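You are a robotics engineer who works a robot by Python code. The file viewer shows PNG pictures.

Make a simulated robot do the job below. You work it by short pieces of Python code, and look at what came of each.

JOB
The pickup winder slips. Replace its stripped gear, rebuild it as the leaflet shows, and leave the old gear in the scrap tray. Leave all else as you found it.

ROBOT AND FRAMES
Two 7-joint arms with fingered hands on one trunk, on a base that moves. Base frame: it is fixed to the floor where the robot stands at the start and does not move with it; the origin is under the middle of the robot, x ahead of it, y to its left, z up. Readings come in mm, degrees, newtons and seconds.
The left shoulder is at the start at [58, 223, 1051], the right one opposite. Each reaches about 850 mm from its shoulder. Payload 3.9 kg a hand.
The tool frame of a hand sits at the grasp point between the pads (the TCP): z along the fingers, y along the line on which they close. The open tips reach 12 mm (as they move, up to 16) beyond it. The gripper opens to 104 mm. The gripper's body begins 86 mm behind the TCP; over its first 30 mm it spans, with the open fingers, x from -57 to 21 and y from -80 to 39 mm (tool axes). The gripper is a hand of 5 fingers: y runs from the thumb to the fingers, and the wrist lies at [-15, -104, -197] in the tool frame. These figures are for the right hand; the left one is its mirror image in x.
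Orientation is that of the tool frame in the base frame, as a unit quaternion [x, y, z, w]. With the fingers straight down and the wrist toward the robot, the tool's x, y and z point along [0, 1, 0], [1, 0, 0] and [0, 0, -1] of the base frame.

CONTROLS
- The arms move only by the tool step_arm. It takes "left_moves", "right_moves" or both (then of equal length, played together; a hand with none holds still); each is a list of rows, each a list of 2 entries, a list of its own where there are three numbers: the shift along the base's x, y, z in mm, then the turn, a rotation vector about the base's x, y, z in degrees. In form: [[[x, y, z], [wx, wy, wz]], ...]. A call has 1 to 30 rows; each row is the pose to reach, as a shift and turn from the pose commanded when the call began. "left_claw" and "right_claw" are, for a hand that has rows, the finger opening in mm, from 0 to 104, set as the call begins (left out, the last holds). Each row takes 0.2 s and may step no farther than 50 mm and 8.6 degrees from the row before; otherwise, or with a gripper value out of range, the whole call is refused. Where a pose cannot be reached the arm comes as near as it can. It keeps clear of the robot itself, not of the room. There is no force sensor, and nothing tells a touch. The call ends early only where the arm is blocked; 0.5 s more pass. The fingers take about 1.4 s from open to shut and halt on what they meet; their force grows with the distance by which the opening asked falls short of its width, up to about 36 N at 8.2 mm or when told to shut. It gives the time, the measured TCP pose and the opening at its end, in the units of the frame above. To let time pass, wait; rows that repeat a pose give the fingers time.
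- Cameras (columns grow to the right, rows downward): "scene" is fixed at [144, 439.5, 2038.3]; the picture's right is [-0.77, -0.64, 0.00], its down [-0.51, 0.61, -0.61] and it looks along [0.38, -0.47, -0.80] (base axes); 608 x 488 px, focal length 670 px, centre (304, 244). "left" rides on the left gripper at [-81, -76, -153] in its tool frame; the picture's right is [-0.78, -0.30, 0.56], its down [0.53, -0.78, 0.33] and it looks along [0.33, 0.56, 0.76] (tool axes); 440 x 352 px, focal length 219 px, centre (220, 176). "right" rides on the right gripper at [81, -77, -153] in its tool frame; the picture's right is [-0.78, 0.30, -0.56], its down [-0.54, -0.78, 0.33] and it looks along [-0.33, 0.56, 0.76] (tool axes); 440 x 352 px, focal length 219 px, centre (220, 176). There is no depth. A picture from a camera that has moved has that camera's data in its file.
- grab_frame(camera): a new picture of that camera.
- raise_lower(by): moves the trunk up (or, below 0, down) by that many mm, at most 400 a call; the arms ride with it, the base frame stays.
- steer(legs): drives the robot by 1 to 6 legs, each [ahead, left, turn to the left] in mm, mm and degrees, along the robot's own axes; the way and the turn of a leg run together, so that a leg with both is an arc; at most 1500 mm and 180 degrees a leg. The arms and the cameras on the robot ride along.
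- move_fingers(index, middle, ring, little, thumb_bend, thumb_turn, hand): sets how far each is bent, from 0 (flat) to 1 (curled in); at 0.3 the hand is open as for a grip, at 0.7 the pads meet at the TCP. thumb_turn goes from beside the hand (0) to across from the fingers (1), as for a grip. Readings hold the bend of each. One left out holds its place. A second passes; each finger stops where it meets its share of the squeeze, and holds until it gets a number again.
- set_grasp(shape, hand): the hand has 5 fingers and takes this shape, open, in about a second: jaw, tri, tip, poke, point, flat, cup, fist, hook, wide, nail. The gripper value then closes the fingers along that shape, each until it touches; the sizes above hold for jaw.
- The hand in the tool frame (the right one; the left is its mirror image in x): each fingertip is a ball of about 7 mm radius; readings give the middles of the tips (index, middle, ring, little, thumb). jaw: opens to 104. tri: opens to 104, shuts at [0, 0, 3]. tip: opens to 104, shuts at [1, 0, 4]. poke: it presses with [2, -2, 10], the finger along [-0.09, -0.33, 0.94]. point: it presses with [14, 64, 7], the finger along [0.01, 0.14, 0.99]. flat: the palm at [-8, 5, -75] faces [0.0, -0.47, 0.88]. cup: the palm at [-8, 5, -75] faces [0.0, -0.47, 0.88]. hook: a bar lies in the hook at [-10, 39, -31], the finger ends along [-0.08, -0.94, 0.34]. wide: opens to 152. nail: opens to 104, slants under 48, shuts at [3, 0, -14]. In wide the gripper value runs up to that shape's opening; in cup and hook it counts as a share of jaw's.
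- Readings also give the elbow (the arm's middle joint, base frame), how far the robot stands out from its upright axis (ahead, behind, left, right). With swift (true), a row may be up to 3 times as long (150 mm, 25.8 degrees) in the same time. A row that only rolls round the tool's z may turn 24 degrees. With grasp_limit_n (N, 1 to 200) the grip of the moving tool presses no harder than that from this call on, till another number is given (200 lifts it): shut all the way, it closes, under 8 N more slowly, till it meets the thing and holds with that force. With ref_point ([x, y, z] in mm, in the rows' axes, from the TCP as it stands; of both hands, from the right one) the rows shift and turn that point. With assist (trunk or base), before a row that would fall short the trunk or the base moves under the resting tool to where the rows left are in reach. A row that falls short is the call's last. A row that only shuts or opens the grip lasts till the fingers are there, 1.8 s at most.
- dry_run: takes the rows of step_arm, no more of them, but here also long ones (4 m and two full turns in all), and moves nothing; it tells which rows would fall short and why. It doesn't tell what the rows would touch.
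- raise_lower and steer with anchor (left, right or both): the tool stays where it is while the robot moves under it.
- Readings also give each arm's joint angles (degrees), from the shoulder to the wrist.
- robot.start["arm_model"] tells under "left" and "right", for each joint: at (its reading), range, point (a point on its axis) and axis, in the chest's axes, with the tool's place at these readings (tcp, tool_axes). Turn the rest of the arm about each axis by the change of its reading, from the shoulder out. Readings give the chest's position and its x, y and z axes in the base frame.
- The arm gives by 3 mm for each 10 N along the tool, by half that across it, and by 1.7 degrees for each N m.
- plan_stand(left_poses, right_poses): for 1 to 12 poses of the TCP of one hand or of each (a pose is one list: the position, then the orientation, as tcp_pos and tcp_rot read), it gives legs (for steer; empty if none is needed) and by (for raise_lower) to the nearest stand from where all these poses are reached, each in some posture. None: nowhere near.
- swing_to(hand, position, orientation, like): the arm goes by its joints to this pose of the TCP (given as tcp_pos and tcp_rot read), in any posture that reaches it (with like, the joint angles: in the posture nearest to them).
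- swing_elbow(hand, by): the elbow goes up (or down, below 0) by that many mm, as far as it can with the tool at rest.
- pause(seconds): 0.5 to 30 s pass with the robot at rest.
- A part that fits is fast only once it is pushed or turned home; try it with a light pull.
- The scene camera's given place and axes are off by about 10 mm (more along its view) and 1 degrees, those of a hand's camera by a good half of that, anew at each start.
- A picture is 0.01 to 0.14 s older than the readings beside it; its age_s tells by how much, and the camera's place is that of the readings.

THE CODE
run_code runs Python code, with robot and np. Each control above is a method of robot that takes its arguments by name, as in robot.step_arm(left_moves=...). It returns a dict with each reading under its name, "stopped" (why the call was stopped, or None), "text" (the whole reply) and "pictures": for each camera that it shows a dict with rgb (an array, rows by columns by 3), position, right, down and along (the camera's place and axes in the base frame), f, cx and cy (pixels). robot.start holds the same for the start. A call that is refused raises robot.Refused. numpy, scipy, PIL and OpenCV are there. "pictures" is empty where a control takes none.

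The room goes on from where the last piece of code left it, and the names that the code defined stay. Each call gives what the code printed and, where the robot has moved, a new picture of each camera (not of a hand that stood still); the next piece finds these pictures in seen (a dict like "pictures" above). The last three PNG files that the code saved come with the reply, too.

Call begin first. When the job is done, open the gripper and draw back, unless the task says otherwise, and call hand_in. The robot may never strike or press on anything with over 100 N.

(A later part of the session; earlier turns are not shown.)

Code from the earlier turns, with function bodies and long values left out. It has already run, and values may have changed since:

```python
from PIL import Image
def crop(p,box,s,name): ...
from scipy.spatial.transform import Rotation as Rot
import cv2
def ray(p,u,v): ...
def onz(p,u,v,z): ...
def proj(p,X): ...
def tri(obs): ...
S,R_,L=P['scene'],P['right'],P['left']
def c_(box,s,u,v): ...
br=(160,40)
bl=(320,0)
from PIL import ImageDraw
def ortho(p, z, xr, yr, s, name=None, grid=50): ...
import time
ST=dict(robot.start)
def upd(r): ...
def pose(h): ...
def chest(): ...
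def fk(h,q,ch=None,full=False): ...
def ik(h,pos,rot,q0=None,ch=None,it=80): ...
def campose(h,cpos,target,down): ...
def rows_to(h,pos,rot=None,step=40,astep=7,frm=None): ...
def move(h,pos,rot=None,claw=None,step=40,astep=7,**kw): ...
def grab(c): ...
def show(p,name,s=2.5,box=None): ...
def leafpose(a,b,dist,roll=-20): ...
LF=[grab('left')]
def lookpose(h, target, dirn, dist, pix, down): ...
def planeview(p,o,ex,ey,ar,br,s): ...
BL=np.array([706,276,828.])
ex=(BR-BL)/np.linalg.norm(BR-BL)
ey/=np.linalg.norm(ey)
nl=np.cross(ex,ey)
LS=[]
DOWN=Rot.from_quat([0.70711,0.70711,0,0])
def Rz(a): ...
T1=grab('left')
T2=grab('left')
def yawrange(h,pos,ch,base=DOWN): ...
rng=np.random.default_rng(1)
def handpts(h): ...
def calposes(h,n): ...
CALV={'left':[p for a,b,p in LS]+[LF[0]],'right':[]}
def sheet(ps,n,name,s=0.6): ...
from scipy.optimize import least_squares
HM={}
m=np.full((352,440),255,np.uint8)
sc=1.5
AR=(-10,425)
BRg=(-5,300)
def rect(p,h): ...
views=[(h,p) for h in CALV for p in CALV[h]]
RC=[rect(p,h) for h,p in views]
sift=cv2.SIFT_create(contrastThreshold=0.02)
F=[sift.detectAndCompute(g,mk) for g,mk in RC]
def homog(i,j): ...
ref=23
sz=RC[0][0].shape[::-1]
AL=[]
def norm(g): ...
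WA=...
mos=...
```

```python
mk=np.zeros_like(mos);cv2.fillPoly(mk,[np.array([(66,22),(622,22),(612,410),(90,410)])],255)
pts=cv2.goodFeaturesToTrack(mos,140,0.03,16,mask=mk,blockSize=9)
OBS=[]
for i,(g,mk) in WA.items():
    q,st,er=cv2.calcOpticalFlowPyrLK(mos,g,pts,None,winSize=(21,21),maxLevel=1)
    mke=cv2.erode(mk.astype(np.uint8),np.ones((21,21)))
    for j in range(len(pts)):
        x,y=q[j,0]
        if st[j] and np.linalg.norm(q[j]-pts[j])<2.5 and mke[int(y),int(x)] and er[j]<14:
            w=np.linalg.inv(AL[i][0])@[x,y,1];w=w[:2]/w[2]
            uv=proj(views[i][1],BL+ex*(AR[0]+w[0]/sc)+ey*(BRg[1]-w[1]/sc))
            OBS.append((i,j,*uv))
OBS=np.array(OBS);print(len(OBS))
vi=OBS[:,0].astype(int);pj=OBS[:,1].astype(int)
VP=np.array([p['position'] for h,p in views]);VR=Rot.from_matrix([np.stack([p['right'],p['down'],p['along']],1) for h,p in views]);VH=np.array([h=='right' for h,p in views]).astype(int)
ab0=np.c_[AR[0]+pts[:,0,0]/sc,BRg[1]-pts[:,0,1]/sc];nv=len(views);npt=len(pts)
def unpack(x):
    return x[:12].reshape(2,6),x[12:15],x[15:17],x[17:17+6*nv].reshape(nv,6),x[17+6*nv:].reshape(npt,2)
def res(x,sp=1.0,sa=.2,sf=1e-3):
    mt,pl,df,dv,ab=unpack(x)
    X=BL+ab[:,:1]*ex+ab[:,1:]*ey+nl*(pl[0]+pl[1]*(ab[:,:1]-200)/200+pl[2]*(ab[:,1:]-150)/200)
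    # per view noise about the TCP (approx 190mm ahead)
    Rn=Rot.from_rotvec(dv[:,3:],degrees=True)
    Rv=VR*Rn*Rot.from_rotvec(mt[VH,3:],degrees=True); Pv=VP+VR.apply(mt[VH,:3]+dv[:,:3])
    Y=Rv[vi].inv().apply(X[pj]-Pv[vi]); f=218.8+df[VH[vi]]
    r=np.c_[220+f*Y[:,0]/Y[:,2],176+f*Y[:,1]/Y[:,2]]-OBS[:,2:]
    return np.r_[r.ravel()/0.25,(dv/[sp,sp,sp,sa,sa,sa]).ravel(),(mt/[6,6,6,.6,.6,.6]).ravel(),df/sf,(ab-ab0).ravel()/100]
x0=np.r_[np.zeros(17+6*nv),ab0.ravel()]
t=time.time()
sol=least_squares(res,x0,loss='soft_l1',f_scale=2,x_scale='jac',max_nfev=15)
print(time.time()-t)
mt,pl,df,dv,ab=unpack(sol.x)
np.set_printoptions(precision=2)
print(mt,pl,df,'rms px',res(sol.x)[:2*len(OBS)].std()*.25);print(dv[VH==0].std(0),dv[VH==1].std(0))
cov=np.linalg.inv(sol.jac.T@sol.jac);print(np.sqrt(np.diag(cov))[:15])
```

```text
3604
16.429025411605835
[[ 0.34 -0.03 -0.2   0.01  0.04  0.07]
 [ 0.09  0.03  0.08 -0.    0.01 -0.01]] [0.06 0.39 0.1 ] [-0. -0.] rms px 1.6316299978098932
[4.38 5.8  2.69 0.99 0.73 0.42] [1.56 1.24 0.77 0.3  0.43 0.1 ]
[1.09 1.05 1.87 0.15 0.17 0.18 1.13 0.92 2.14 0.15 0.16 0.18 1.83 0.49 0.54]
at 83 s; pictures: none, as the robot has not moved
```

```python
def GN(fun,x,nobs,it=6,eps=1e-4,huber=2.5):
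    for k in range(it):
        r=fun(x);J=np.empty((len(r),len(x)))
        for i in range(len(x)):
            xx=x.copy();xx[i]+=eps;J[:,i]=(fun(xx)-r)/eps
        w=np.ones(len(r))
        if k>=2: w[:nobs]=1/np.sqrt(1+(r[:nobs]/huber)**2)
        Jw=J*w[:,None];Hh=Jw.T@Jw
        x=x-np.linalg.solve(Hh+1e-9*np.eye(len(x)),Jw.T@(r*w))
    return x,np.linalg.inv(Hh+1e-9*np.eye(len(x)))
x,cov=GN(res,x0,2*len(OBS),5)
mt,pl,df,dv,ab=unpack(x)
print(mt,pl,df,'rms px',res(x)[:2*len(OBS)].std()*.25);print(dv[VH==0].std(0),dv[VH==1].std(0));print(np.sqrt(np.diag(cov))[:15])
```

```text
[[-1.5   2.95 12.83 -0.45 -0.4  -0.01]
 [-5.08  5.28  2.03 -0.23 -0.16 -0.37]] [-25.83  -2.26   7.16] [0. 0.] rms px 0.05382741538942016
[0.41 0.47 0.54 0.06 0.06 0.04] [0.66 0.51 0.53 0.05 0.07 0.05]
[0.51 0.5  0.87 0.08 0.08 0.09 0.58 0.53 1.07 0.09 0.08 0.1  0.75 0.25 0.27]
at 83 s; pictures: none, as the robot has not moved
```

```python
for sf in(5,1e-3):
    x2,cov=GN(lambda x:res(x,0.55,0.07,sf),x,2*len(OBS),3)
    mt,pl,df,dv,ab=unpack(x2)
    print(mt,pl,df,'rms px',res(x2)[:2*len(OBS)].std()*.25);print(dv[VH==0].std(0),dv[VH==1].std(0));print(np.sqrt(np.diag(cov))[:17])
MT={'left':mt[0].copy(),'right':mt[1].copy()}
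def fix(p,h):
    Rc=Rot.from_matrix(np.stack([p['right'],p['down'],p['along']],1))
    M=(Rc*Rot.from_rotvec(MT[h][3:],degrees=True)).as_matrix()
    return {**p,'position':p['position']+Rc.apply(MT[h][:3]),'right':M[:,0],'down':M[:,1],'along':M[:,2],'raw':p,'hand':h}
print(dv[:8])
T1f,T2f=fix(T1,'left'),fix(T2,'left')
print('hub',tri([(T1f,917/3,185/3),(T2f,809/3,238/3)]))
print('peg',tri([(T1f,1163/3,427/3),(T2f,1055/3,646/3)]))
print('top corner',tri([(T1f,566/3,263/3),(T2f,321/3,208/3)]))
print('leaflet br',tri([(fix(L,'left'),30+1110/5,455/5),(fix(LF[0],'left'),1222/3,620/3)]))
```

```text
[[-1.58  2.92 12.76 -0.45 -0.43  0.03]
 [-5.35  5.24  1.02 -0.24 -0.17 -0.33]] [-25.65  -2.26   7.14] [0.13 0.69] rms px 0.05530057031548658
[0.36 0.46 0.52 0.04 0.04 0.04] [0.61 0.5  0.49 0.05 0.05 0.05]
[0.32 0.3  0.52 0.04 0.04 0.05 0.35 0.32 1.02 0.04 0.04 0.05 0.44 0.13 0.13 0.13 0.48]
[[-1.51  2.89 12.9  -0.46 -0.44  0.02]
 [-5.23  5.26  2.18 -0.24 -0.18 -0.33]] [-25.76  -2.33   7.12] [0. 0.] rms px 0.05541194714524125
[0.36 0.47 0.52 0.04 0.04 0.04] [0.61 0.51 0.49 0.05 0.05 0.05]
[0.31 0.3  0.51 0.04 0.04 0.05 0.35 0.32 0.61 0.04 0.04 0.05 0.43 0.13 0.13 0.   0.  ]
[[-0.26 -0.04 -0.31  0.02  0.02  0.  ]
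 [ 0.2   0.37  0.08 -0.   -0.04 -0.01]
 [-0.43  0.38  1.14 -0.04 -0.05 -0.06]
 [ 0.12 -0.04  0.31  0.05 -0.    0.03]
 [-0.68 -1.18  0.31  0.06 -0.01 -0.07]
 [ 0.    0.    0.    0.    0.    0.  ]
 [-0.7  -0.13  0.45 -0.01 -0.08  0.01]
 [-0.07 -0.    0.13 -0.04  0.03 -0.04]]
hub (array([657.01, 491.61, 846.58]), [array([-0.12, -0.05]), array([0.14, 0.12])])
peg (array([503.51, 451.29, 812.72]), [array([ 0.08, -0.29]), array([-0.16,  0.36])])
top corner (array([819.28, 737.54, 803.58]), [array([-0.09,  0.27]), array([ 0.24, -0.3 ])])
leaflet br (array([ 796.01, -121.23,  804.1 ]), [array([-0.06, -0.11]), array([0.  , 0.19])])
at 83 s; pictures: none, as the robot has not moved
```

```python
np.set_printoptions(precision=1)
PAIRS={'left':[],'right':[]}
def grab(c):
    r=robot.grab_frame(camera=c); upd(r); p=r['pictures'][c]
    if c=='scene': return p
    tp,tr=pose(c); Rc=Rot.from_matrix(np.stack([p['right'],p['down'],p['along']],1))
    PAIRS[c].append((tr.inv().apply(p['position']-tp),tr.inv()*Rc))
    return fix(p,c)
def claw(h,v,n=1,**kw):
    r=upd(robot.step_arm(**{h+'_moves':[[[0,0,0],[0,0,0]]]*n,h+'_claw':v},**kw)); return r
TIPS={};ims=[]
for sh in('jaw','tri','tip','nail'):
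    upd(robot.set_grasp(shape=sh,hand='right'))
    for g in(60,45,30,16,0):
        claw('right',g,2); TIPS[sh,g]=np.array(ST['right_fingertips']); print(sh,g,ST['right_finger_gap'],ST['right_fingertips'],ST['right_bend'])
        if g in(30,): ims.append(grab('right'))
sheet(ims,2,'a.png',1.5)
```

```text
jaw 60 59.6 [[6.3, 35.9, 4.1], [-11.9, 36.7, 4.4], [-27.6, 37.3, -0.4], [-42.9, 39.8, -12.6], [-0.1, -38.2, 3.0]] [0.47, 0.47, 0.47, 0.47, 0.47, 0.99]
jaw 45 44.6 [[6.2, 29.1, 4.7], [-11.6, 28.8, 4.8], [-27.4, 30.0, 0.0], [-42.9, 32.2, -12.0], [1.0, -29.4, 3.7]] [0.53, 0.53, 0.53, 0.52, 0.52, 1.0]
jaw 30 28.7 [[6.0, 22.2, 3.7], [-11.2, 21.4, 3.6], [-27.7, 23.1, -0.5], [-43.3, 24.1, -11.5], [-0.2, -23.4, 3.2]] [0.59, 0.59, 0.58, 0.58, 0.59, 1.0]
jaw 16 16.2 [[5.7, 15.2, 4.0], [-10.6, 14.7, 2.5], [-26.7, 15.8, 1.2], [-42.1, 18.4, -12.2], [0.5, -14.9, 2.7]] [0.64, 0.64, 0.64, 0.64, 0.64, 1.0]
jaw 0 0.1 [[6.2, 3.0, 3.2], [-10.7, 4.7, 2.9], [-27.2, 3.2, 1.1], [-43.8, 4.5, -12.3], [-1.8, 2.4, 0.5]] [0.71, 0.71, 0.71, 0.71, 0.76, 1.0]
tri 60 59.1 [[9.1, 37.5, 4.0], [-9.4, 37.7, 4.0], [-24.7, -7.6, -55.0], [-35.6, -8.1, -62.2], [-0.3, -37.0, 2.8]] [0.47, 0.47, 0.95, 0.96, 0.48, 1.0]
tri 45 42.5 [[7.2, 29.0, 4.3], [-9.2, 29.7, 3.9], [-24.7, -7.6, -55.0], [-36.5, -7.4, -60.9], [-0.3, -30.0, 3.2]] [0.53, 0.53, 0.95, 0.96, 0.53, 1.0]
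tri 30 27.2 [[8.0, 20.7, 3.7], [-9.4, 21.1, 3.2], [-24.7, -7.4, -56.7], [-35.7, -7.5, -61.7], [0.1, -21.5, 3.7]] [0.59, 0.59, 0.95, 0.96, 0.6, 1.0]
tri 16 17.2 [[8.5, 15.4, 4.5], [-9.0, 15.3, 4.6], [-24.8, -7.2, -55.4], [-36.1, -7.4, -60.2], [-0.2, -16.0, 3.2]] [0.64, 0.64, 0.95, 0.96, 0.64, 1.0]
tri 0 0.2 [[9.0, 4.1, 2.6], [-8.9, 0.0, 2.2], [-24.9, -6.7, -59.6], [-36.2, -8.0, -64.7], [0.9, 2.0, -0.4]] [0.71, 0.72, 0.97, 0.99, 0.75, 1.0]
tip 60 59.4 [[-0.1, 37.5, 4.9], [-8.6, -4.5, -46.9], [-24.7, -7.3, -55.3], [-36.6, -8.1, -60.5], [-0.2, -37.6, 3.5]] [0.47, 0.93, 0.95, 0.96, 0.47, 1.0]
tip 45 43.8 [[-0.6, 29.3, 3.1], [-8.6, -4.5, -46.9], [-24.7, -7.3, -55.3], [-36.3, -8.3, -61.8], [-0.6, -30.1, 2.8]] [0.53, 0.93, 0.95, 0.96, 0.55, 1.0]
tip 30 24.0 [[0.1, 20.6, 3.9], [-8.6, -4.5, -46.9], [-24.9, -6.2, -55.5], [-37.2, -7.5, -61.6], [0.1, -22.0, 2.8]] [0.59, 0.93, 0.95, 0.96, 0.62, 1.0]
tip 16 13.9 [[-0.3, 14.8, 3.8], [-8.6, -4.5, -46.9], [-24.9, -7.8, -56.0], [-37.2, -7.5, -61.6], [0.5, -16.1, 2.2]] [0.63, 0.93, 0.95, 0.96, 0.64, 1.0]
tip 0 0.0 [[2.1, 2.1, 4.1], [-9.6, -4.1, -51.6], [-24.5, -7.4, -58.5], [-35.5, -8.5, -66.1], [-5.3, 0.6, 1.0]] [0.7, 0.96, 0.98, 0.99, 0.73, 1.0]
nail 60 60.2 [[-0.4, 36.9, -4.8], [-9.7, -4.3, -46.4], [-23.4, -7.0, -56.1], [-36.8, -8.3, -62.3], [-0.4, -37.8, -6.2]] [0.51, 0.93, 0.95, 0.96, 0.38, 1.0]
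nail 45 44.6 [[1.4, 28.2, -13.5], [-9.7, -4.3, -46.4], [-24.7, -6.5, -55.1], [-36.7, -8.3, -61.7], [1.2, -30.1, -15.4]] [0.62, 0.93, 0.95, 0.96, 0.4, 1.0]
nail 30 29.2 [[1.6, 22.4, -14.0], [-9.7, -4.3, -46.4], [-24.7, -6.5, -55.1], [-36.4, -7.8, -61.3], [1.9, -23.2, -14.9]] [0.7, 0.93, 0.95, 0.96, 0.5, 1.0]
nail 16 15.7 [[2.9, 15.4, -14.3], [-9.7, -4.3, -46.4], [-24.7, -6.5, -55.1], [-35.6, -7.8, -61.6], [3.0, -16.0, -15.3]] [0.73, 0.93, 0.95, 0.96, 0.5, 1.0]
nail 0 0.2 [[4.5, 2.5, -15.1], [-9.2, -3.6, -49.1], [-25.4, -6.5, -57.5], [-36.3, -8.3, -63.8], [2.3, -6.9, -15.5]] [0.77, 0.94, 0.96, 0.97, 0.5, 1.0]
at 114 s; pictures: scene, a.png
```

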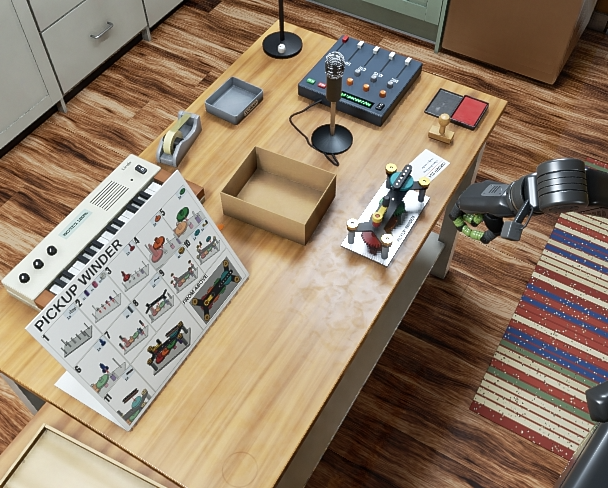

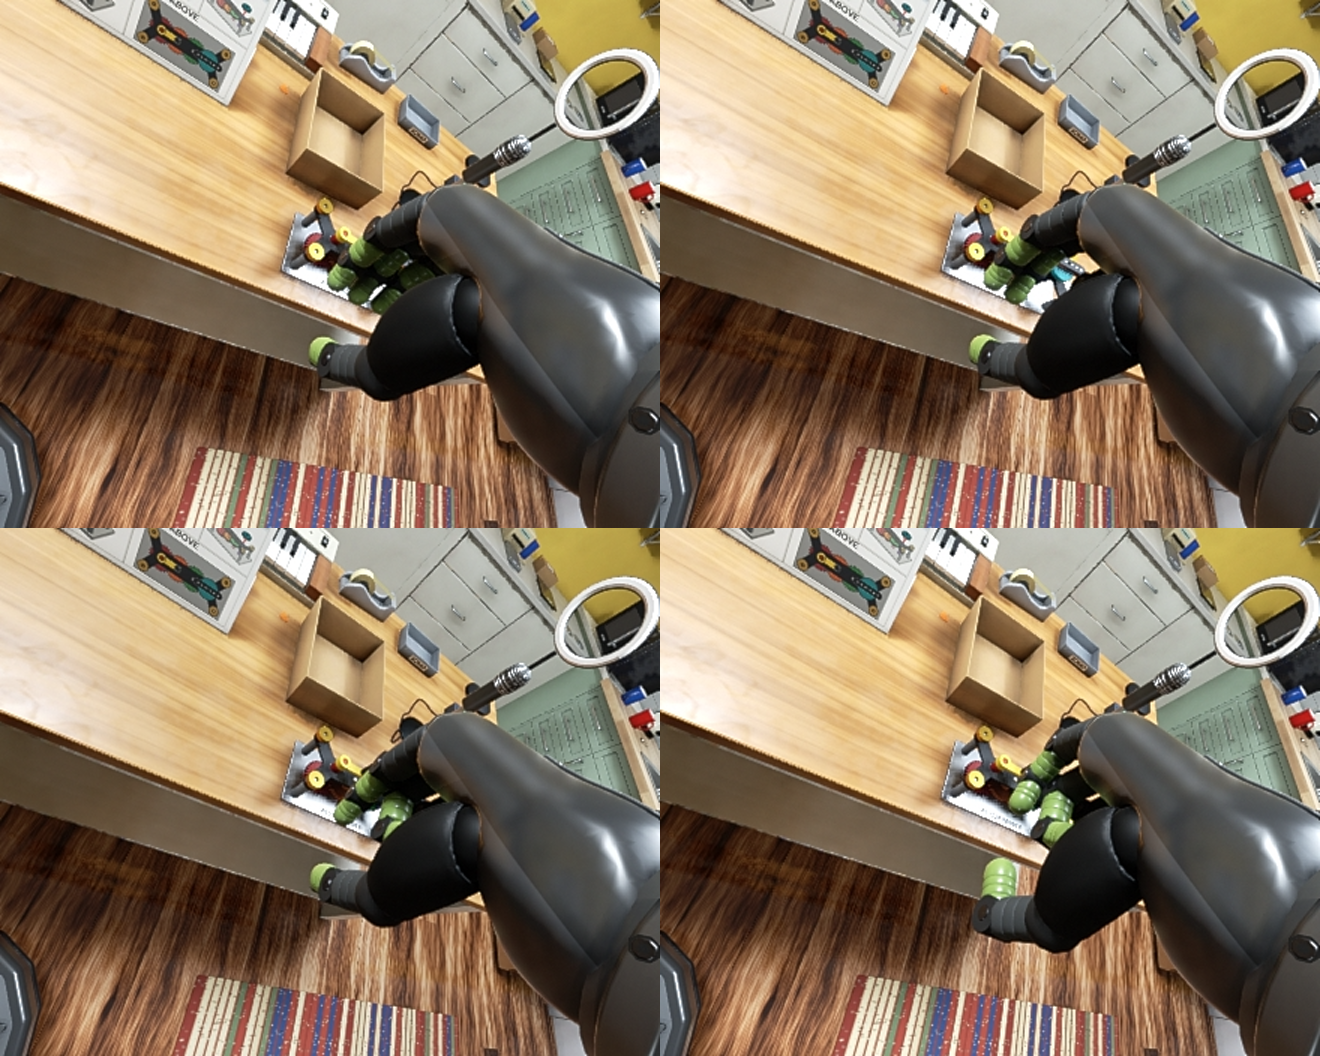

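```python
upd(robot.set_grasp(shape='tri',hand='right'));upd(robot.set_grasp(shape='tri',hand='left'))
HUB=np.array([657,491.6,846.6])
for yw in(-30,0,20,40):
    print(yw,ik('left',HUB+[0,0,-8],Rz(yw)*DOWN))
print(ST['chest position'])
print(robot.dry_run(left_moves=rows_to('left',HUB+[0,0,-8],Rz(20)*DOWN))['text'])
print(tri([(fix(L,'left'),30+68/5,637/5),(fix(LF[0],'left'),238/3,137/3)]))
```

```text
-30 (array([ 76.3,  29.9, -40.4,   2. ,  83.4, -61.4, -72.9]), np.float64(31.326881581640244), np.float64(1.4738980250753502), np.float64(0.0))
0 (array([ 65.3,  36.9, -41.5,  29.1,  64.7, -50.3, -20.2]), np.float64(3.5950934718225415e-13), np.float64(1.626271341840756e-14), np.float64(27.12567459878775))
20 (array([ 62.1,  38.5, -44.5,  40.4,  45.9, -52. ,  16.9]), np.float64(3.639754730461873e-13), np.float64(1.6939862309002778e-14), np.float64(38.38456477471034))
40 (array([ 63. ,  35.4, -46. ,  40.8,  30.6, -59.5,  44.1]), np.float64(3.770565843246231e-13), np.float64(2.394528590920651e-14), np.float64(38.76995771987095))
[-20.2, 0.3, 1180.2]
every row is in reach
left fingertips at the last pose, as now bent (base frame): [[715.0, 501.0, 836.0], [708.0, 518.0, 835.0], [641.0, 511.0, 895.0], [635.0, 521.0, 900.0], [600.0, 470.0, 836.0]]
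(array([ 871.3,  316.7, 1063.9]), [array([-0.2,  0.1]), array([0.3, 0.2])])
at 116 s; pictures: scene, right, left
```

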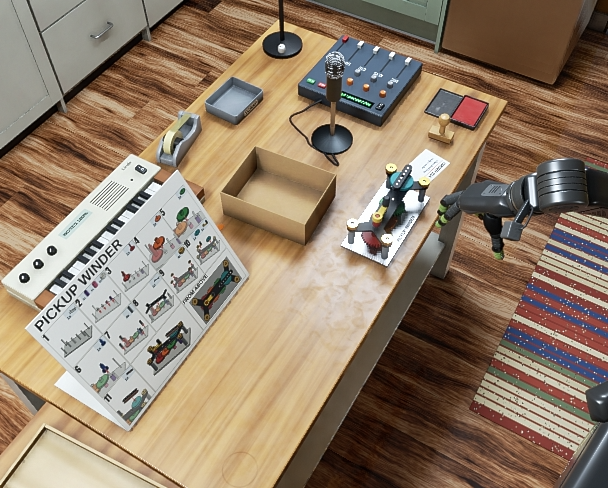

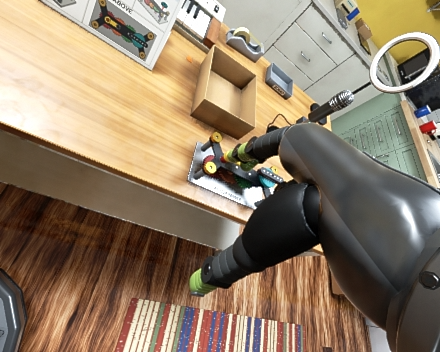

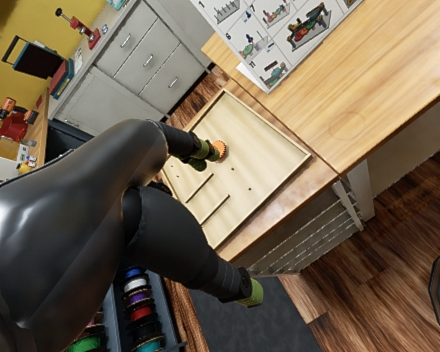

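```python
CMD={h:pose(h) for h in('left','right')}
def sync(h,k=1.0):
    p,r=pose(h);cp,cr=CMD[h]
    CMD[h]=(cp+k*(p-cp),Rot.from_rotvec(k*(r*cr.inv()).as_rotvec())*cr)
def go(h,pos,rot=None,claw=None,step=40,astep=7,k=0.25,quiet=False,hold=0,**kw):
    pos=np.array(pos,float); rot=CMD[h][1] if rot is None else rot
    for _ in range(8):
        rows=rows_to(h,pos,rot,step,astep,frm=CMD[h]); more=len(rows)>30; rows=rows[:30]
        if not more: rows=(rows+[rows[-1]]*hold)[:30]
        a={h+'_moves':rows}
        if claw is not None: a[h+'_claw']=claw
        r=upd(robot.step_arm(**a,**kw))
        CMD[h]=(CMD[h][0]+rows[-1][0],Rot.from_rotvec(rows[-1][1],degrees=True)*CMD[h][1])
        if r.get('stopped'): print(r['text'][:600]);sync(h);break
        if not more: break
    p,rr=pose(h);e=p-pos;ea=(rr*rot.inv()).as_rotvec(degrees=True)
    if not quiet or np.linalg.norm(e)>5: print(h,'at',p,'err',e,'ang',ea,'gap',ST[h+'_finger_gap'],'q',np.round(ST[h+'_joint angles']).astype(int))
    if k and not r.get('stopped'): sync(h,k)
    return r
GV=[]
go('left',HUB+[-80,0,150],Rz(25)*DOWN,claw=45)
for d,yw in[([-30,10,70],25),([-50,60,45],0),([-50,20,45],60)]:
    go('left',HUB+d,Rz(yw)*DOWN);GV.append(grab('left'))
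def zoom(p,X,half,s):
    u,v=proj(p,X);u0,v0=int(round(u))-half,int(round(v))-half
    im=Image.fromarray(p['rgb']).crop((u0,v0,u0+2*half,v0+2*half)).resize((2*half*s,2*half*s),Image.BICUBIC)
    return im,(u0,v0)
def circ(c,r,n=48,ax=None):
    t=np.linspace(0,2*np.pi,n+1);Q=np.c_[r*np.cos(t),r*np.sin(t),0*t]
    if ax is not None: Q=Rot.align_vectors([ax],[[0,0,1]])[0].apply(Q)
    return np.array(c)+Q
def zs(ps,X,half,s,name,lines=(),n=3,pts=(),gamma=1):
    ims=[]
    for p in ps:
        if gamma!=1: p={**p,'rgb':(255*(p['rgb']/255.)**gamma).astype(np.uint8)}
        im,o=zoom(p,X,half,s);d=ImageDraw.Draw(im)
        for Ln in lines: d.line([tuple(q) for q in (proj(p,Ln)-o)*s],fill='cyan')
        for Q in pts:
            u,v=(proj(p,Q)-o)*s; d.line([(u-5,v),(u+5,v)],fill='magenta');d.line([(u,v-5),(u,v+5)],fill='magenta')
        d.text((2,2),f'{o} x{s}',fill='red');ims.append(np.array(im))
    sheet(ims,min(n,len(ims)),name,1)
zs(GV,HUB-[0,0,15],50,5,'a.png',[circ(HUB,8),circ(HUB-[0,0,24],34)])
print([ (a,b.as_rotvec(degrees=True)) for a,b in PAIRS['left']])
```

```text
left at [578.8 489.7 998. ] err [ 1.8 -1.9  1.4] ang [ 0.  -0.4 -0.3] gap 44.1 q [ 61  57 -38  79  48 -79  33]
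left at [626.4 501.  915.4] err [-0.6 -0.6 -1.2] ang [-0.  -0.3 -0.3] gap 44.1 q [ 61  48 -42  60  44 -66  28]
left at [605.7 551.2 892.8] err [-1.3 -0.4  1.2] ang [ 0.3 -0.2 -0.2] gap 44.1 q [ 60  50 -37  46  68 -58 -18]
left at [606.  510.3 891.9] err [-1.  -1.3  0.3] ang [0.  0.  0.2] gap 44.1 q [ 61  44 -45  60  26 -81  66]
[(array([ -81.8,  -76.6, -152.6]), array([ -38.6,  -38.6, -143.7])), (array([ -81.1,  -75.5, -150.5]), array([ -38.5,  -38.7, -143.6])), (array([ -80.2,  -75.9, -152. ]), array([ -38.5,  -38.5, -143.5]))]
at 126 s; pictures: scene, left, a.png
```

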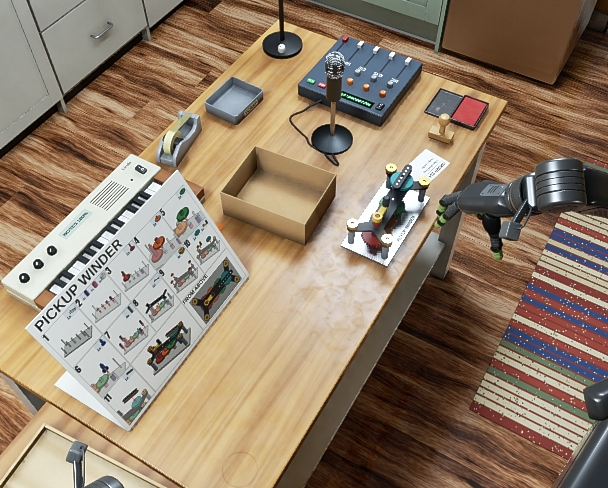

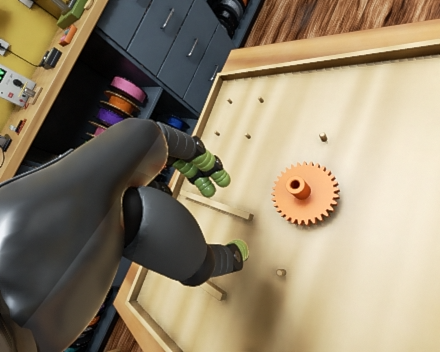

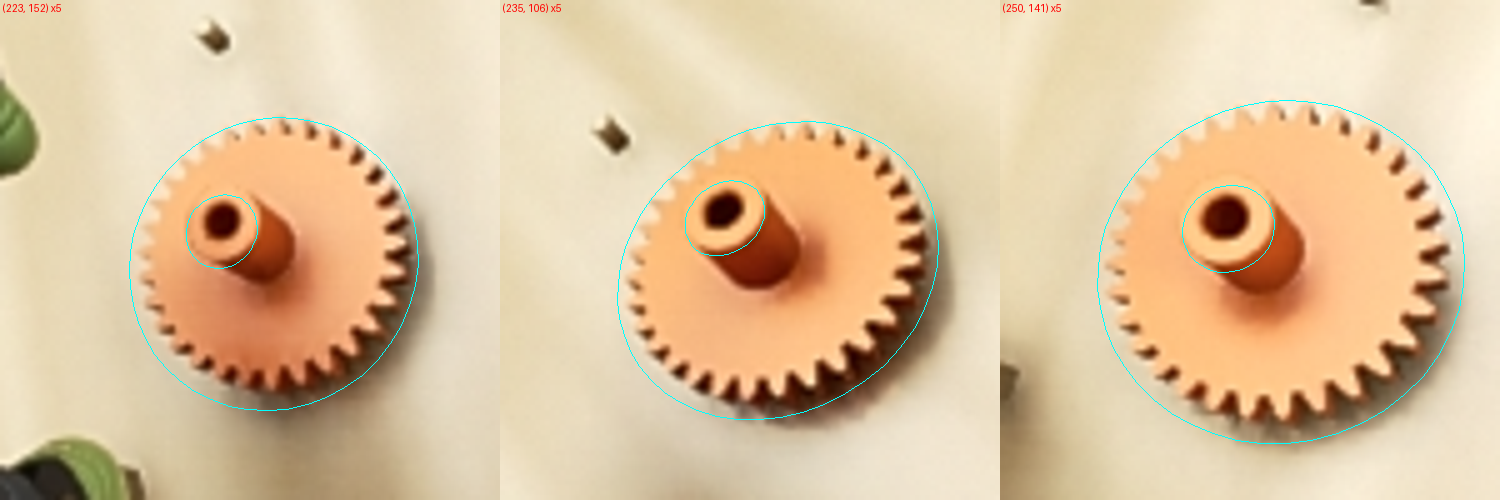

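```python
def tz(ps,os_,s,uv,W):
    # uv in sheet coords; W tile width
    return tri([(p,o[0]+(u%W)/s,o[1]+(v%W)/s) for p,o,(u,v) in zip(ps,os_,uv)])
X,e=tz(GV,[(223,152),(235,106),(250,141)],5,[(222,222),(723,209),(1224,217)],500);print(X,e)
HUB=X
zs(GV,HUB-[0,0,15],50,5,'a.png',[circ(HUB,8),circ(HUB,4.2),circ(HUB-[0,0,21],8),circ(HUB-[0,0,21],32),circ(HUB-[0,0,29],32)])
ims=[np.array(ortho(p,HUB[2]-21,(HUB[0]-40,HUB[0]+40),(HUB[1]-40,HUB[1]+40),6,None,10)) for p in GV];sheet(ims,3,'b.png',1)
```

```text
[658.1 491.1 848.7] [array([-0.6,  0.3]), array([-0.7, -0.2]), array([1.1, 0.8])]
at 126 s; pictures: a.png, b.png
```

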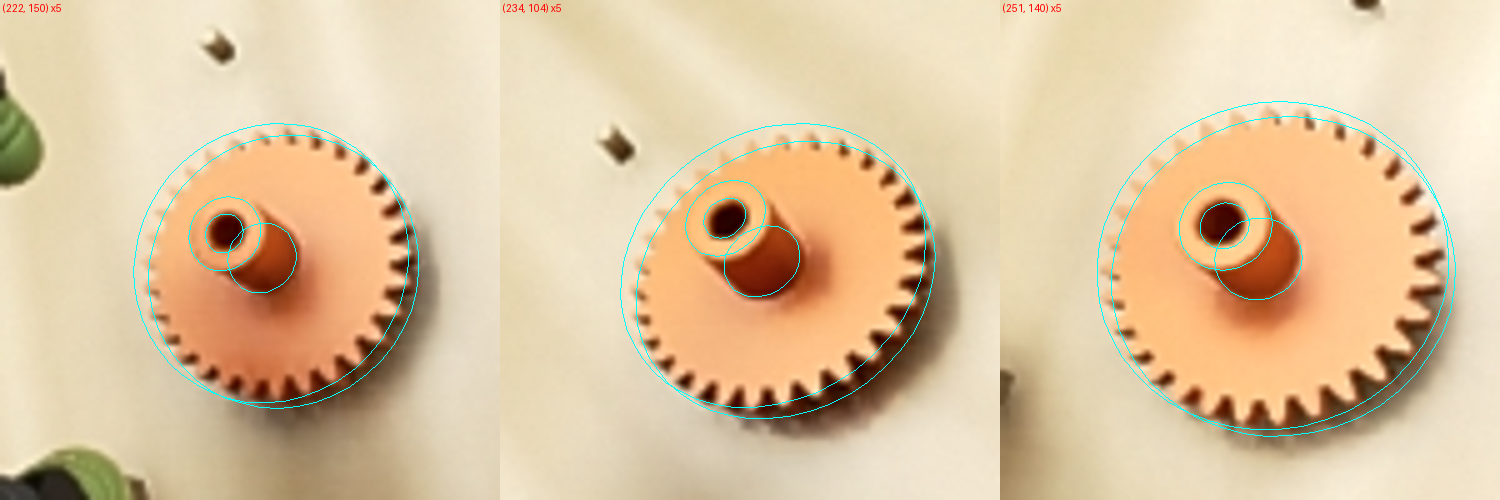

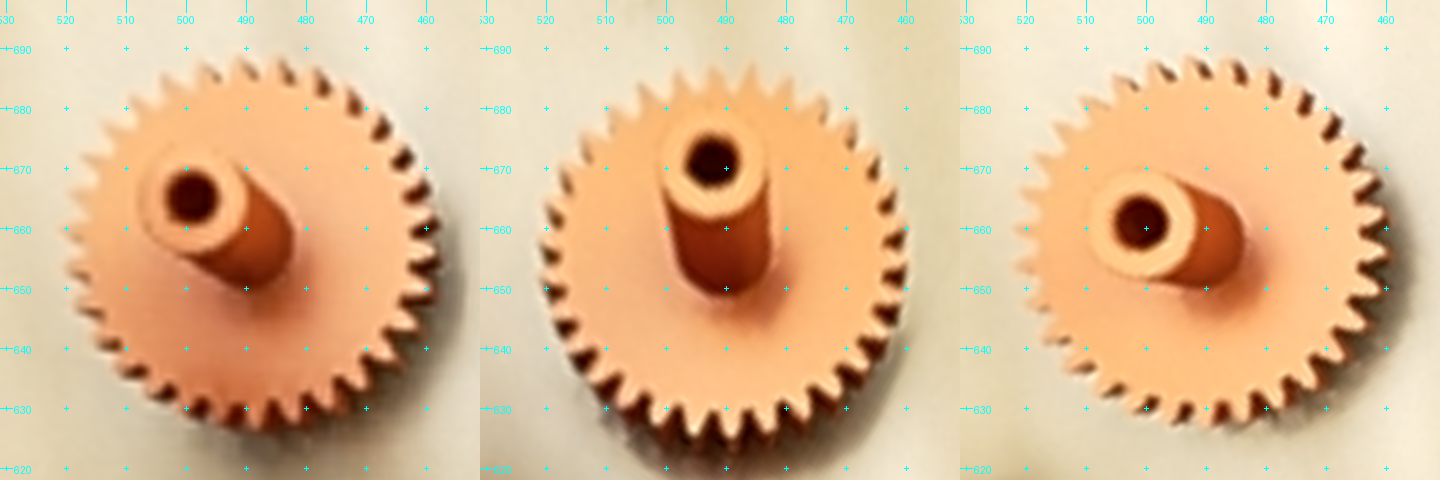

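```python
HUB=np.array([658,491,847.8])
Rg=Rz(25)*DOWN
G=HUB+[0,0,-6]-Rg.apply([0,1.5,0])
go('left',G+[0,0,45],Rg,claw=36)
go('left',G,Rg,step=15)
p1=grab('left')
claw('left',0,3,grasp_limit_n=15);print(ST['left_finger_gap'],ST['left_fingertips'])
p2=grab('left')
zs([p1,p2],HUB-[0,0,10],70,5,'a.png',[circ(HUB,8)])
```

```text
left at [656.2 488.4 885.9] err [-0.4 -2.  -0.9] ang [-0.1 -0.2  0.1] gap 34.9 q [ 64  41 -43  48  41 -60  26]
left at [655.9 490.  840.6] err [-0.7 -0.4 -1.2] ang [-0.2 -0.1 -0.1] gap 34.9 q [ 61  39 -43  43  41 -55  24]
6.9 [[-9.1, 9.1, 4.4], [9.3, 11.2, 3.5], [24.9, -6.6, -62.8], [36.0, -7.0, -68.0], [0.2, -13.2, 3.3]]
at 132 s; pictures: scene, left, a.png
```

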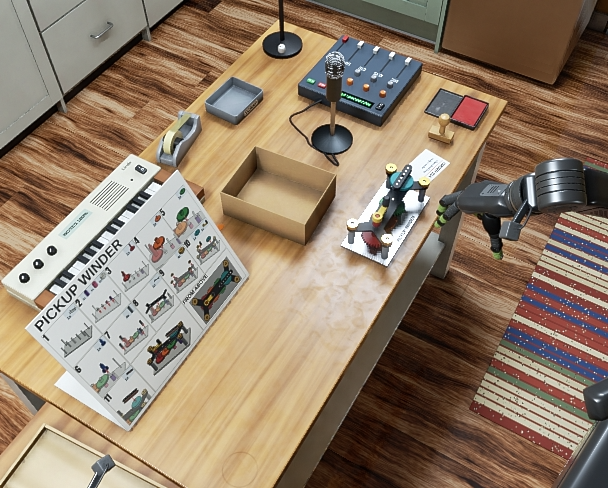

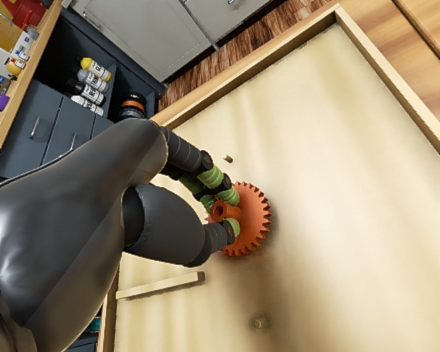

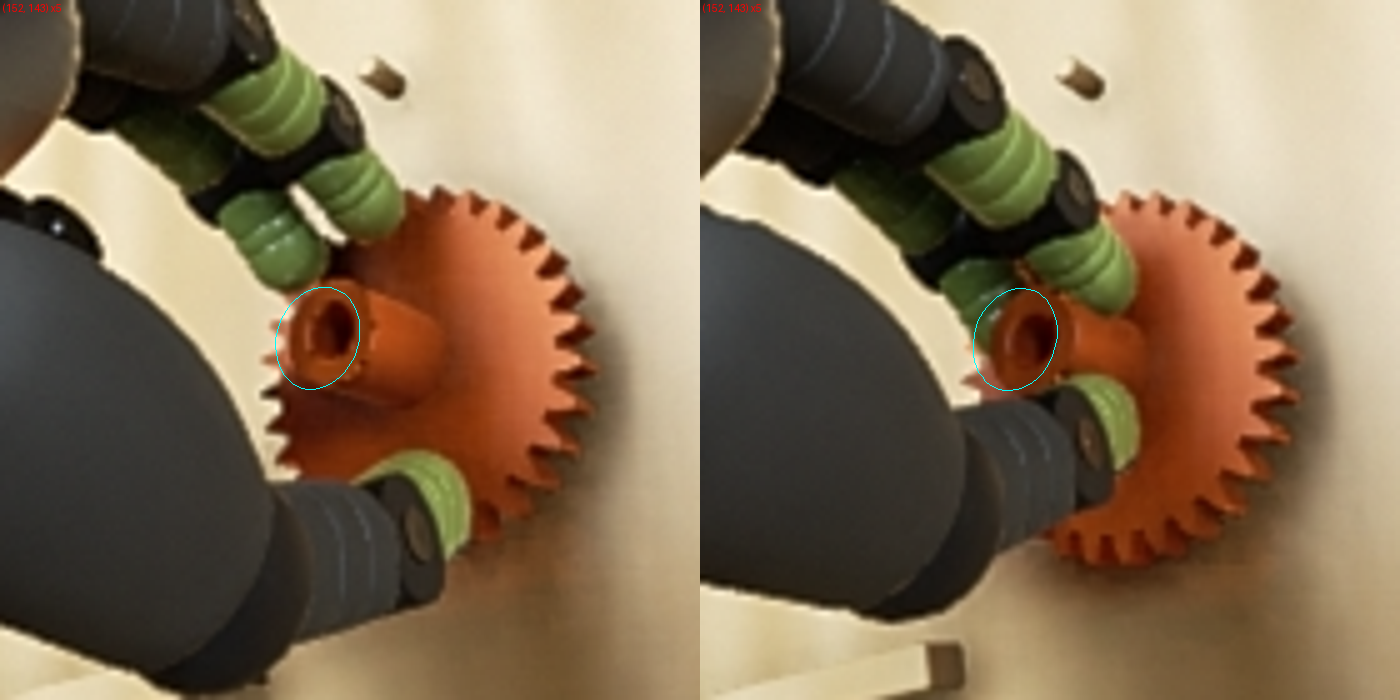

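```python
go('left',CMD['left'][0]+[0,0,25],step=5,k=0)
p1=grab('left')
go('left',CMD['left'][0]+[0,0,80],step=20,k=0)
p2=grab('left');print(ST['left_fingertips'])
ims=[np.array(Image.fromarray(p['rgb']).crop((162,143,302,283)).resize((700,700),Image.BICUBIC)) for p in(p1,p2)];sheet(ims,2,'a.png',1)
```

```text
left at [654.2 489.7 865.7] err [-2.3 -0.6 -0.8] ang [-0.3 -0.   0.1] gap 6.9 q [ 63  41 -45  47  42 -58  26]
left at [656.7 490.4 946.7] err [0.2 0.1 0.2] ang [-0.2 -0.1 -0.2] gap 6.9 q [ 69  43 -44  52  43 -67  25]
[[-9.1, 9.1, 4.4], [9.1, 9.6, 4.3], [25.1, -3.9, -65.7], [37.0, -6.3, -71.5], [-0.5, -13.1, 2.6]]
at 135 s; pictures: scene, left, a.png
```

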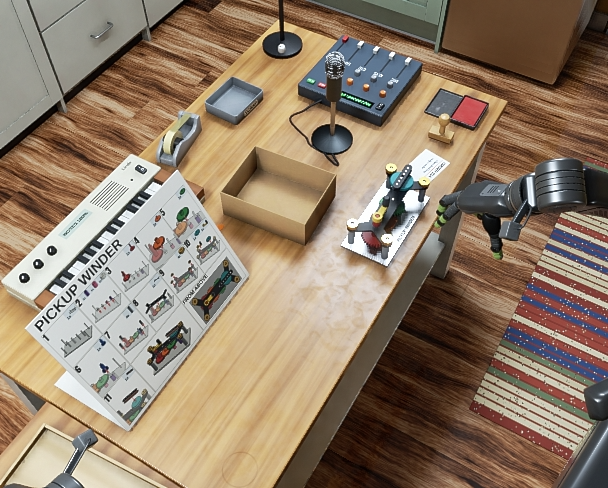

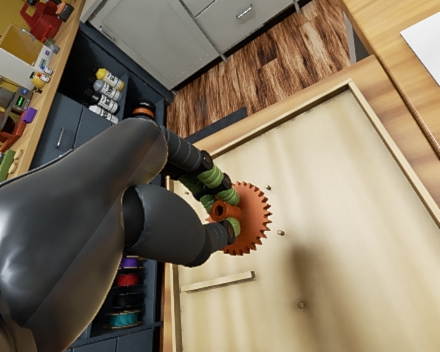

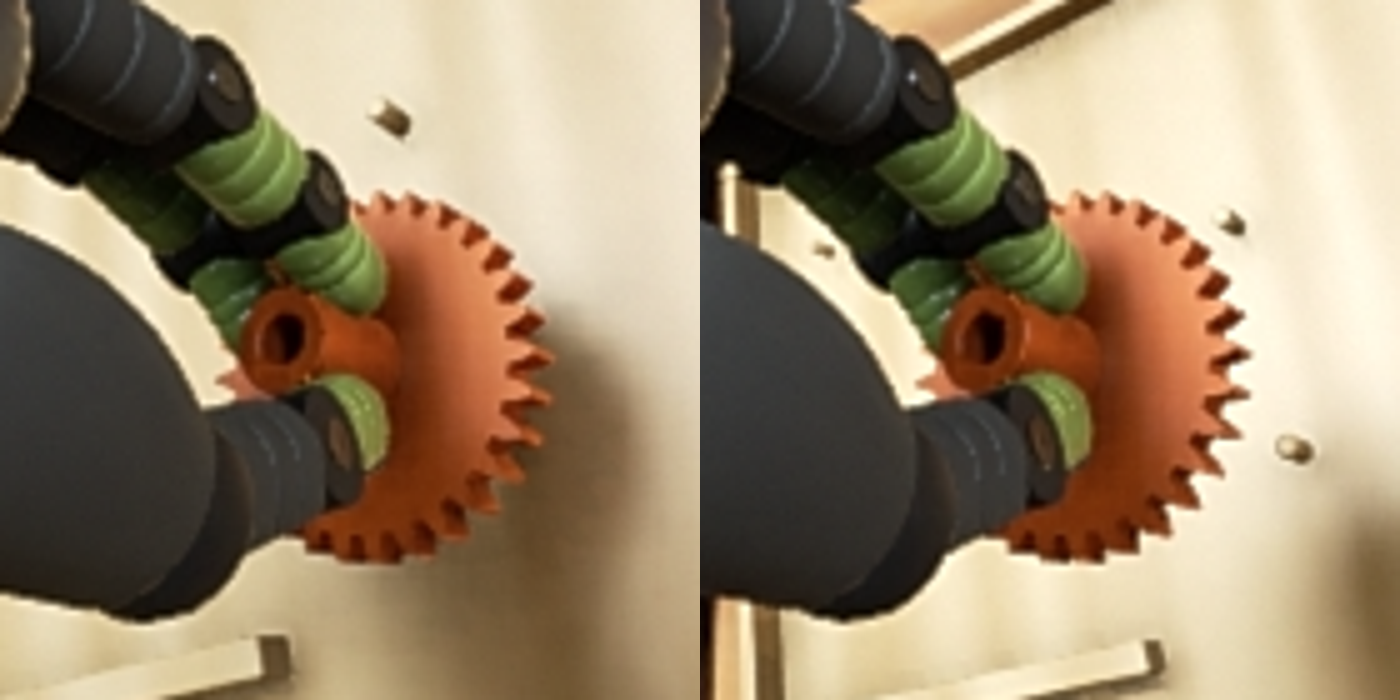

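```python
go('left',[520,420,1000],step=25,k=0.2)
go('left',[430,60,1020],Rz(0)*DOWN,step=25,k=0.2)
Rf,Lf=fix(R_,'right'),fix(L,'left')
print('near corner',tri([(Rf,*c_(br,6,88,490)),(Lf,*c_(bl,7,697,538))]))
print('far corner',tri([(Rf,*c_(br,6,176,253)),(Lf,*c_(bl,7,262,365))]))
print('nut near',tri([(Rf,*c_(br,6,255,357)),(Lf,*c_(bl,7,755,178))]))
print('nut far',tri([(Rf,*c_(br,6,308,177)),(Lf,*c_(bl,7,369,79))]))
tg=CMD['left'][0]+[0,0,-25]
for d in([0.3,1,0],[0.5,1,0.1],[0.1,1,0]):
  for dn in ([0,0,-1],[-1,0,-1],[1,0,-1]):
    p,r=lookpose('right',tg,d,230,(110,150),dn);print(d,dn,p,r.as_matrix()[:,2],ik('right',p,r))
```

```text
left at [520.2 419.9 999.7] err [ 0.2 -0.1 -0.3] ang [-0.2 -0.1  0. ] gap 5.3 q [ 56  63 -39 101  48 -86  50]
left at [ 430.4   58.7 1019.6] err [ 0.4 -1.3 -0.4] ang [0.3 0.2 0. ] gap 6.7 q [  83   30  -73  122   52 -103   82]
near corner (array([ 574.8, -336.1,  807.9]), [array([ 0.4, -0.2]), array([0. , 0.7])])
far corner (array([ 693.3, -316. ,  805.6]), [array([-0.1,  0. ]), array([-0. , -0.1])])
nut near (array([ 593.6, -351.5,  878.7]), [array([ 0.3, -0.2]), array([-0. ,  0.5])])
nut far (array([ 678.3, -336.7,  878.1]), [array([ 0.2, -0.1]), array([-0. ,  0.4])])
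[0.3, 1, 0] [0, 0, -1] [490.9 -30.3 942.6] [ 0.1  0.9 -0.4] (array([ 58. ,  46.2, -86. ,  92.7,  37.1,  27.6,  58.3]), np.float64(3.2902425403804183e-13), np.float64(2.3801190538861993e-14), np.float64(51.26584662036727))
[0.3, 1, 0] [-1, 0, -1] [433.9 -13.2 898.9] [-0.1  1.  -0.2] (array([ 10.9,  23.2, -23.3,  99. ,  99.7, -37.9,   1.7]), np.float64(1.6140428288623166e-13), np.float64(3.4235861404818225e-14), np.float64(45.00451157611951))
[0.3, 1, 0] [1, 0, -1] [ 503.2  -34.  1015.4] [ 0.4  0.8 -0.4] (array([ 63.3,  48.7, -82. ,  96.9,  27.4,  30.6,  30.3]), np.float64(2.5460839292419616e-13), np.float64(1.429948438899105e-14), np.float64(47.05082381312029))
[0.5, 1, 0.1] [0, 0, -1] [476.8 -35.  936.7] [ 0.3  0.9 -0.3] (array([ 30.5,  42.8, -56.2,  99.5,  27.1,  18.7,  53.3]), np.float64(1.6140428288623166e-13), np.float64(2.488902607698258e-14), np.float64(44.470197894001416))
[0.5, 1, 0.1] [-1, 0, -1] [426.3  -5.4 893.5] [ 0.   1.  -0.1] (array([ 24.9,  41.4, -60.2, 102.5,  44.1,  12. ,  71.9]), np.float64(7.638334409421077e-14), np.float64(1.4941675664629565e-14), np.float64(41.45255553628792))
[0.5, 1, 0.1] [1, 0, -1] [ 486.4  -46.5 1004.2] [ 0.6  0.8 -0.3] (array([ 32.2,  44.6, -49. , 105.2,   7.9,  20. ,  37.2]), np.float64(9.664426065637204e-14), np.float64(2.117593043708278e-14), np.float64(38.83220678746868))
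[0.1, 1, 0] [0, 0, -1] [507.  -17.  942.6] [-0.1  0.9 -0.4] (array([ 27.9,  11.8, -13. ,  78.3, 107. , -62.6, -48. ]), np.float64(1.8721823559893945e-13), np.float64(5.758835145362621e-14), np.float64(34.81249900924063))
[0.1, 1, 0] [-1, 0, -1] [445.9 -10.9 898.5] [-0.3  0.9 -0.2] (array([ 18.4,  18.1, -19.7,  87.4, 102.9, -55.5,  -2.8]), np.float64(1.9653443811007174e-13), np.float64(3.0173962297477667e-14), np.float64(41.05192119330382))
[0.1, 1, 0] [1, 0, -1] [ 519.3  -18.3 1017.2] [ 0.3  0.9 -0.4] (array([ 33.2,  10.8, -10.4,  82.3, 110.2, -68.5, -84.4]), np.float64(3.5950934718225415e-13), np.float64(2.1933050717469726e-14), np.float64(33.794571570618416))
at 141 s; pictures: scene, left
```

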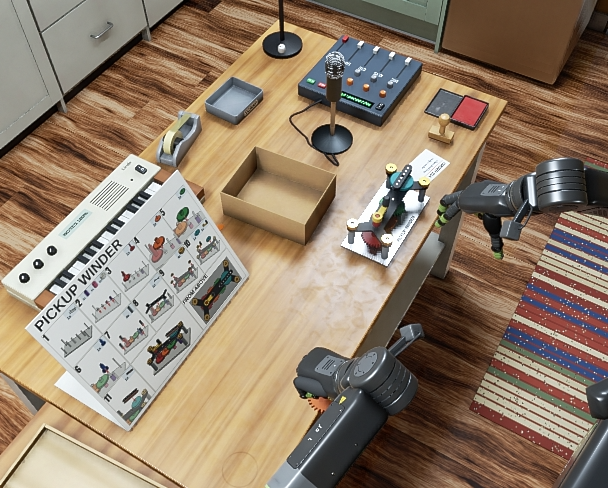

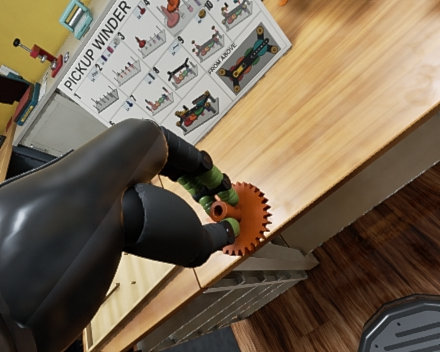

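```python
upd(robot.set_grasp(shape='fist',hand='right'))
p,r=lookpose('right',tg,[0.3,1,0.1],220,(110,150),[0,0,-1]);print(p)
go('right',p,r);SV=[grab('right')]
zs(SV,tg,60,7,'a.png')
```

```text
[495.3 -15.7 937.3]
right at [494.6 -17.4 936.1] err [-0.7 -1.7 -1.2] ang [-0.  -0.  -0.2] gap 0.0 q [ 21  21 -25  88 126 -39 -59]
at 147 s; pictures: scene, right, a.png
```

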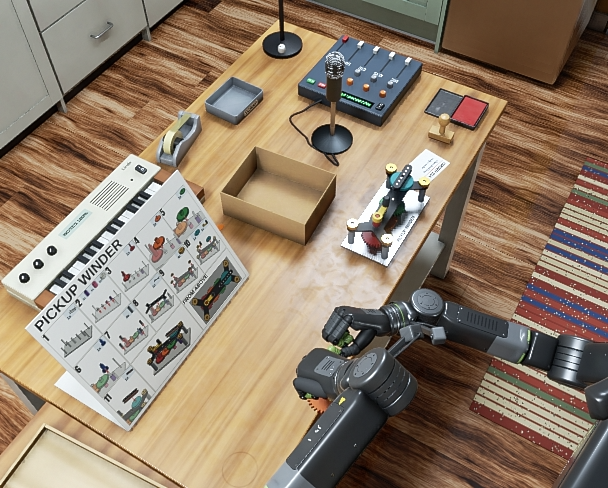

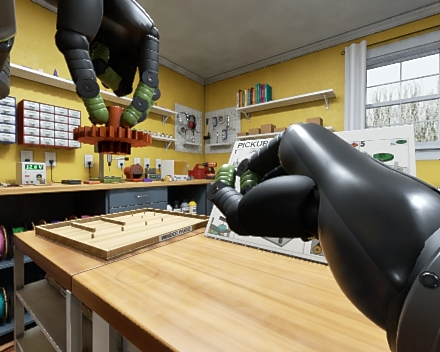

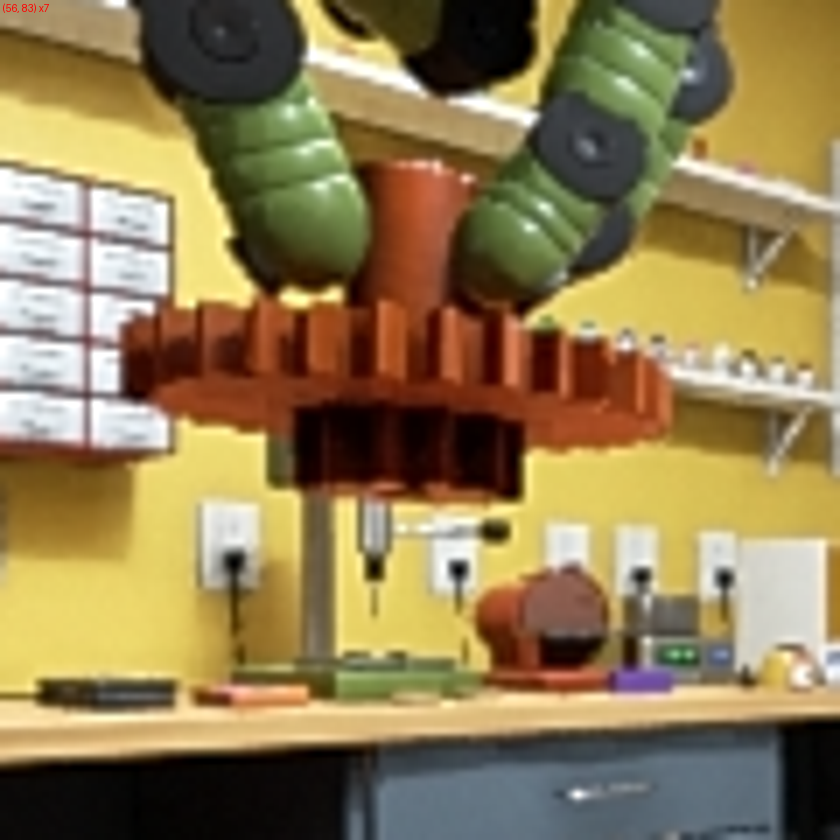

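```python
go('right',[420,-200,1000],Rz(30)*DOWN)
go('right',[380,-300,1060],DOWN)
go('left',[400,180,1040],DOWN,step=25)
r=upd(robot.steer(legs=[[0,-440,0],[0,0,9.5]]));print(r['text'])
sync('left');sync('right')
```

```text
right at [ 420.2 -200.9 1000.4] err [ 0.2 -0.9  0.4] ang [ 0.1  0.1 -0. ] gap 0.0 q [ 66  63 -55 126  69 -74  30]
right at [ 381.1 -298.3 1059.9] err [ 1.1  1.7 -0.1] ang [-0.2  0.  -0.2] gap 0.0 q [ 70  78 -47 134  72 -86  53]
left at [ 398.3  180.7 1039. ] err [-1.7  0.7 -1. ] ang [0.3 0.2 0. ] gap 8.2 q [ 80  54 -64 135  60 -98  72]
time_s: 157.0
left_tcp_pos: [361.0, -197.4, 1040.9]
left_tcp_rot: [0.645, 0.764, 0.002, 0.002]
left_finger_gap: 7.0
left_shape: tri
left_bend: [0.69, 0.68, 1.0, 1.0, 0.66, 1.0]
left_fingertips: [[-9.1, 9.1, 4.4], [7.5, 9.4, 3.9], [25.1, -3.9, -65.7], [37.0, -6.3, -71.5], [0.3, -13.5, 2.6]]
left_joint angles: [80.2, 54.1, -64.0, 134.8, 59.9, -97.3, 72.4]
left_elbow: [145.0, 63.9, 1148.3]
right_tcp_pos: [420.9, -674.3, 1061.2]
right_tcp_rot: [0.646, 0.763, 0.002, -0.001]
right_finger_gap: 0.0
right_shape: fist
right_bend: [1.0, 1.0, 1.0, 1.0, 0.85, 0.84]
right_fingertips: [[6.3, -6.3, -58.4], [-8.6, -7.0, -57.0], [-24.8, -10.1, -64.1], [-36.9, -9.9, -65.9], [20.1, 18.0, -19.1]]
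right_joint angles: [69.0, 78.7, -47.3, 134.6, 71.3, -85.1, 52.7]
right_elbow: [185.4, -962.1, 1166.7]
trunk travel left (down, up): [-298.0, 93.0]
robot x, y, heading: [0.9, -446.5, 9.5]
stands out: [448.0, 369.0, 551.0, 612.0]
chest position: [-21.1, -445.7, 1184.6]
chest axes: [[0.9858, 0.1646, -0.0319], [-0.1647, 0.9863, -0.0009], [0.0313, 0.0062, 0.9995]]
at 157 s; pictures: scene, right, left
```

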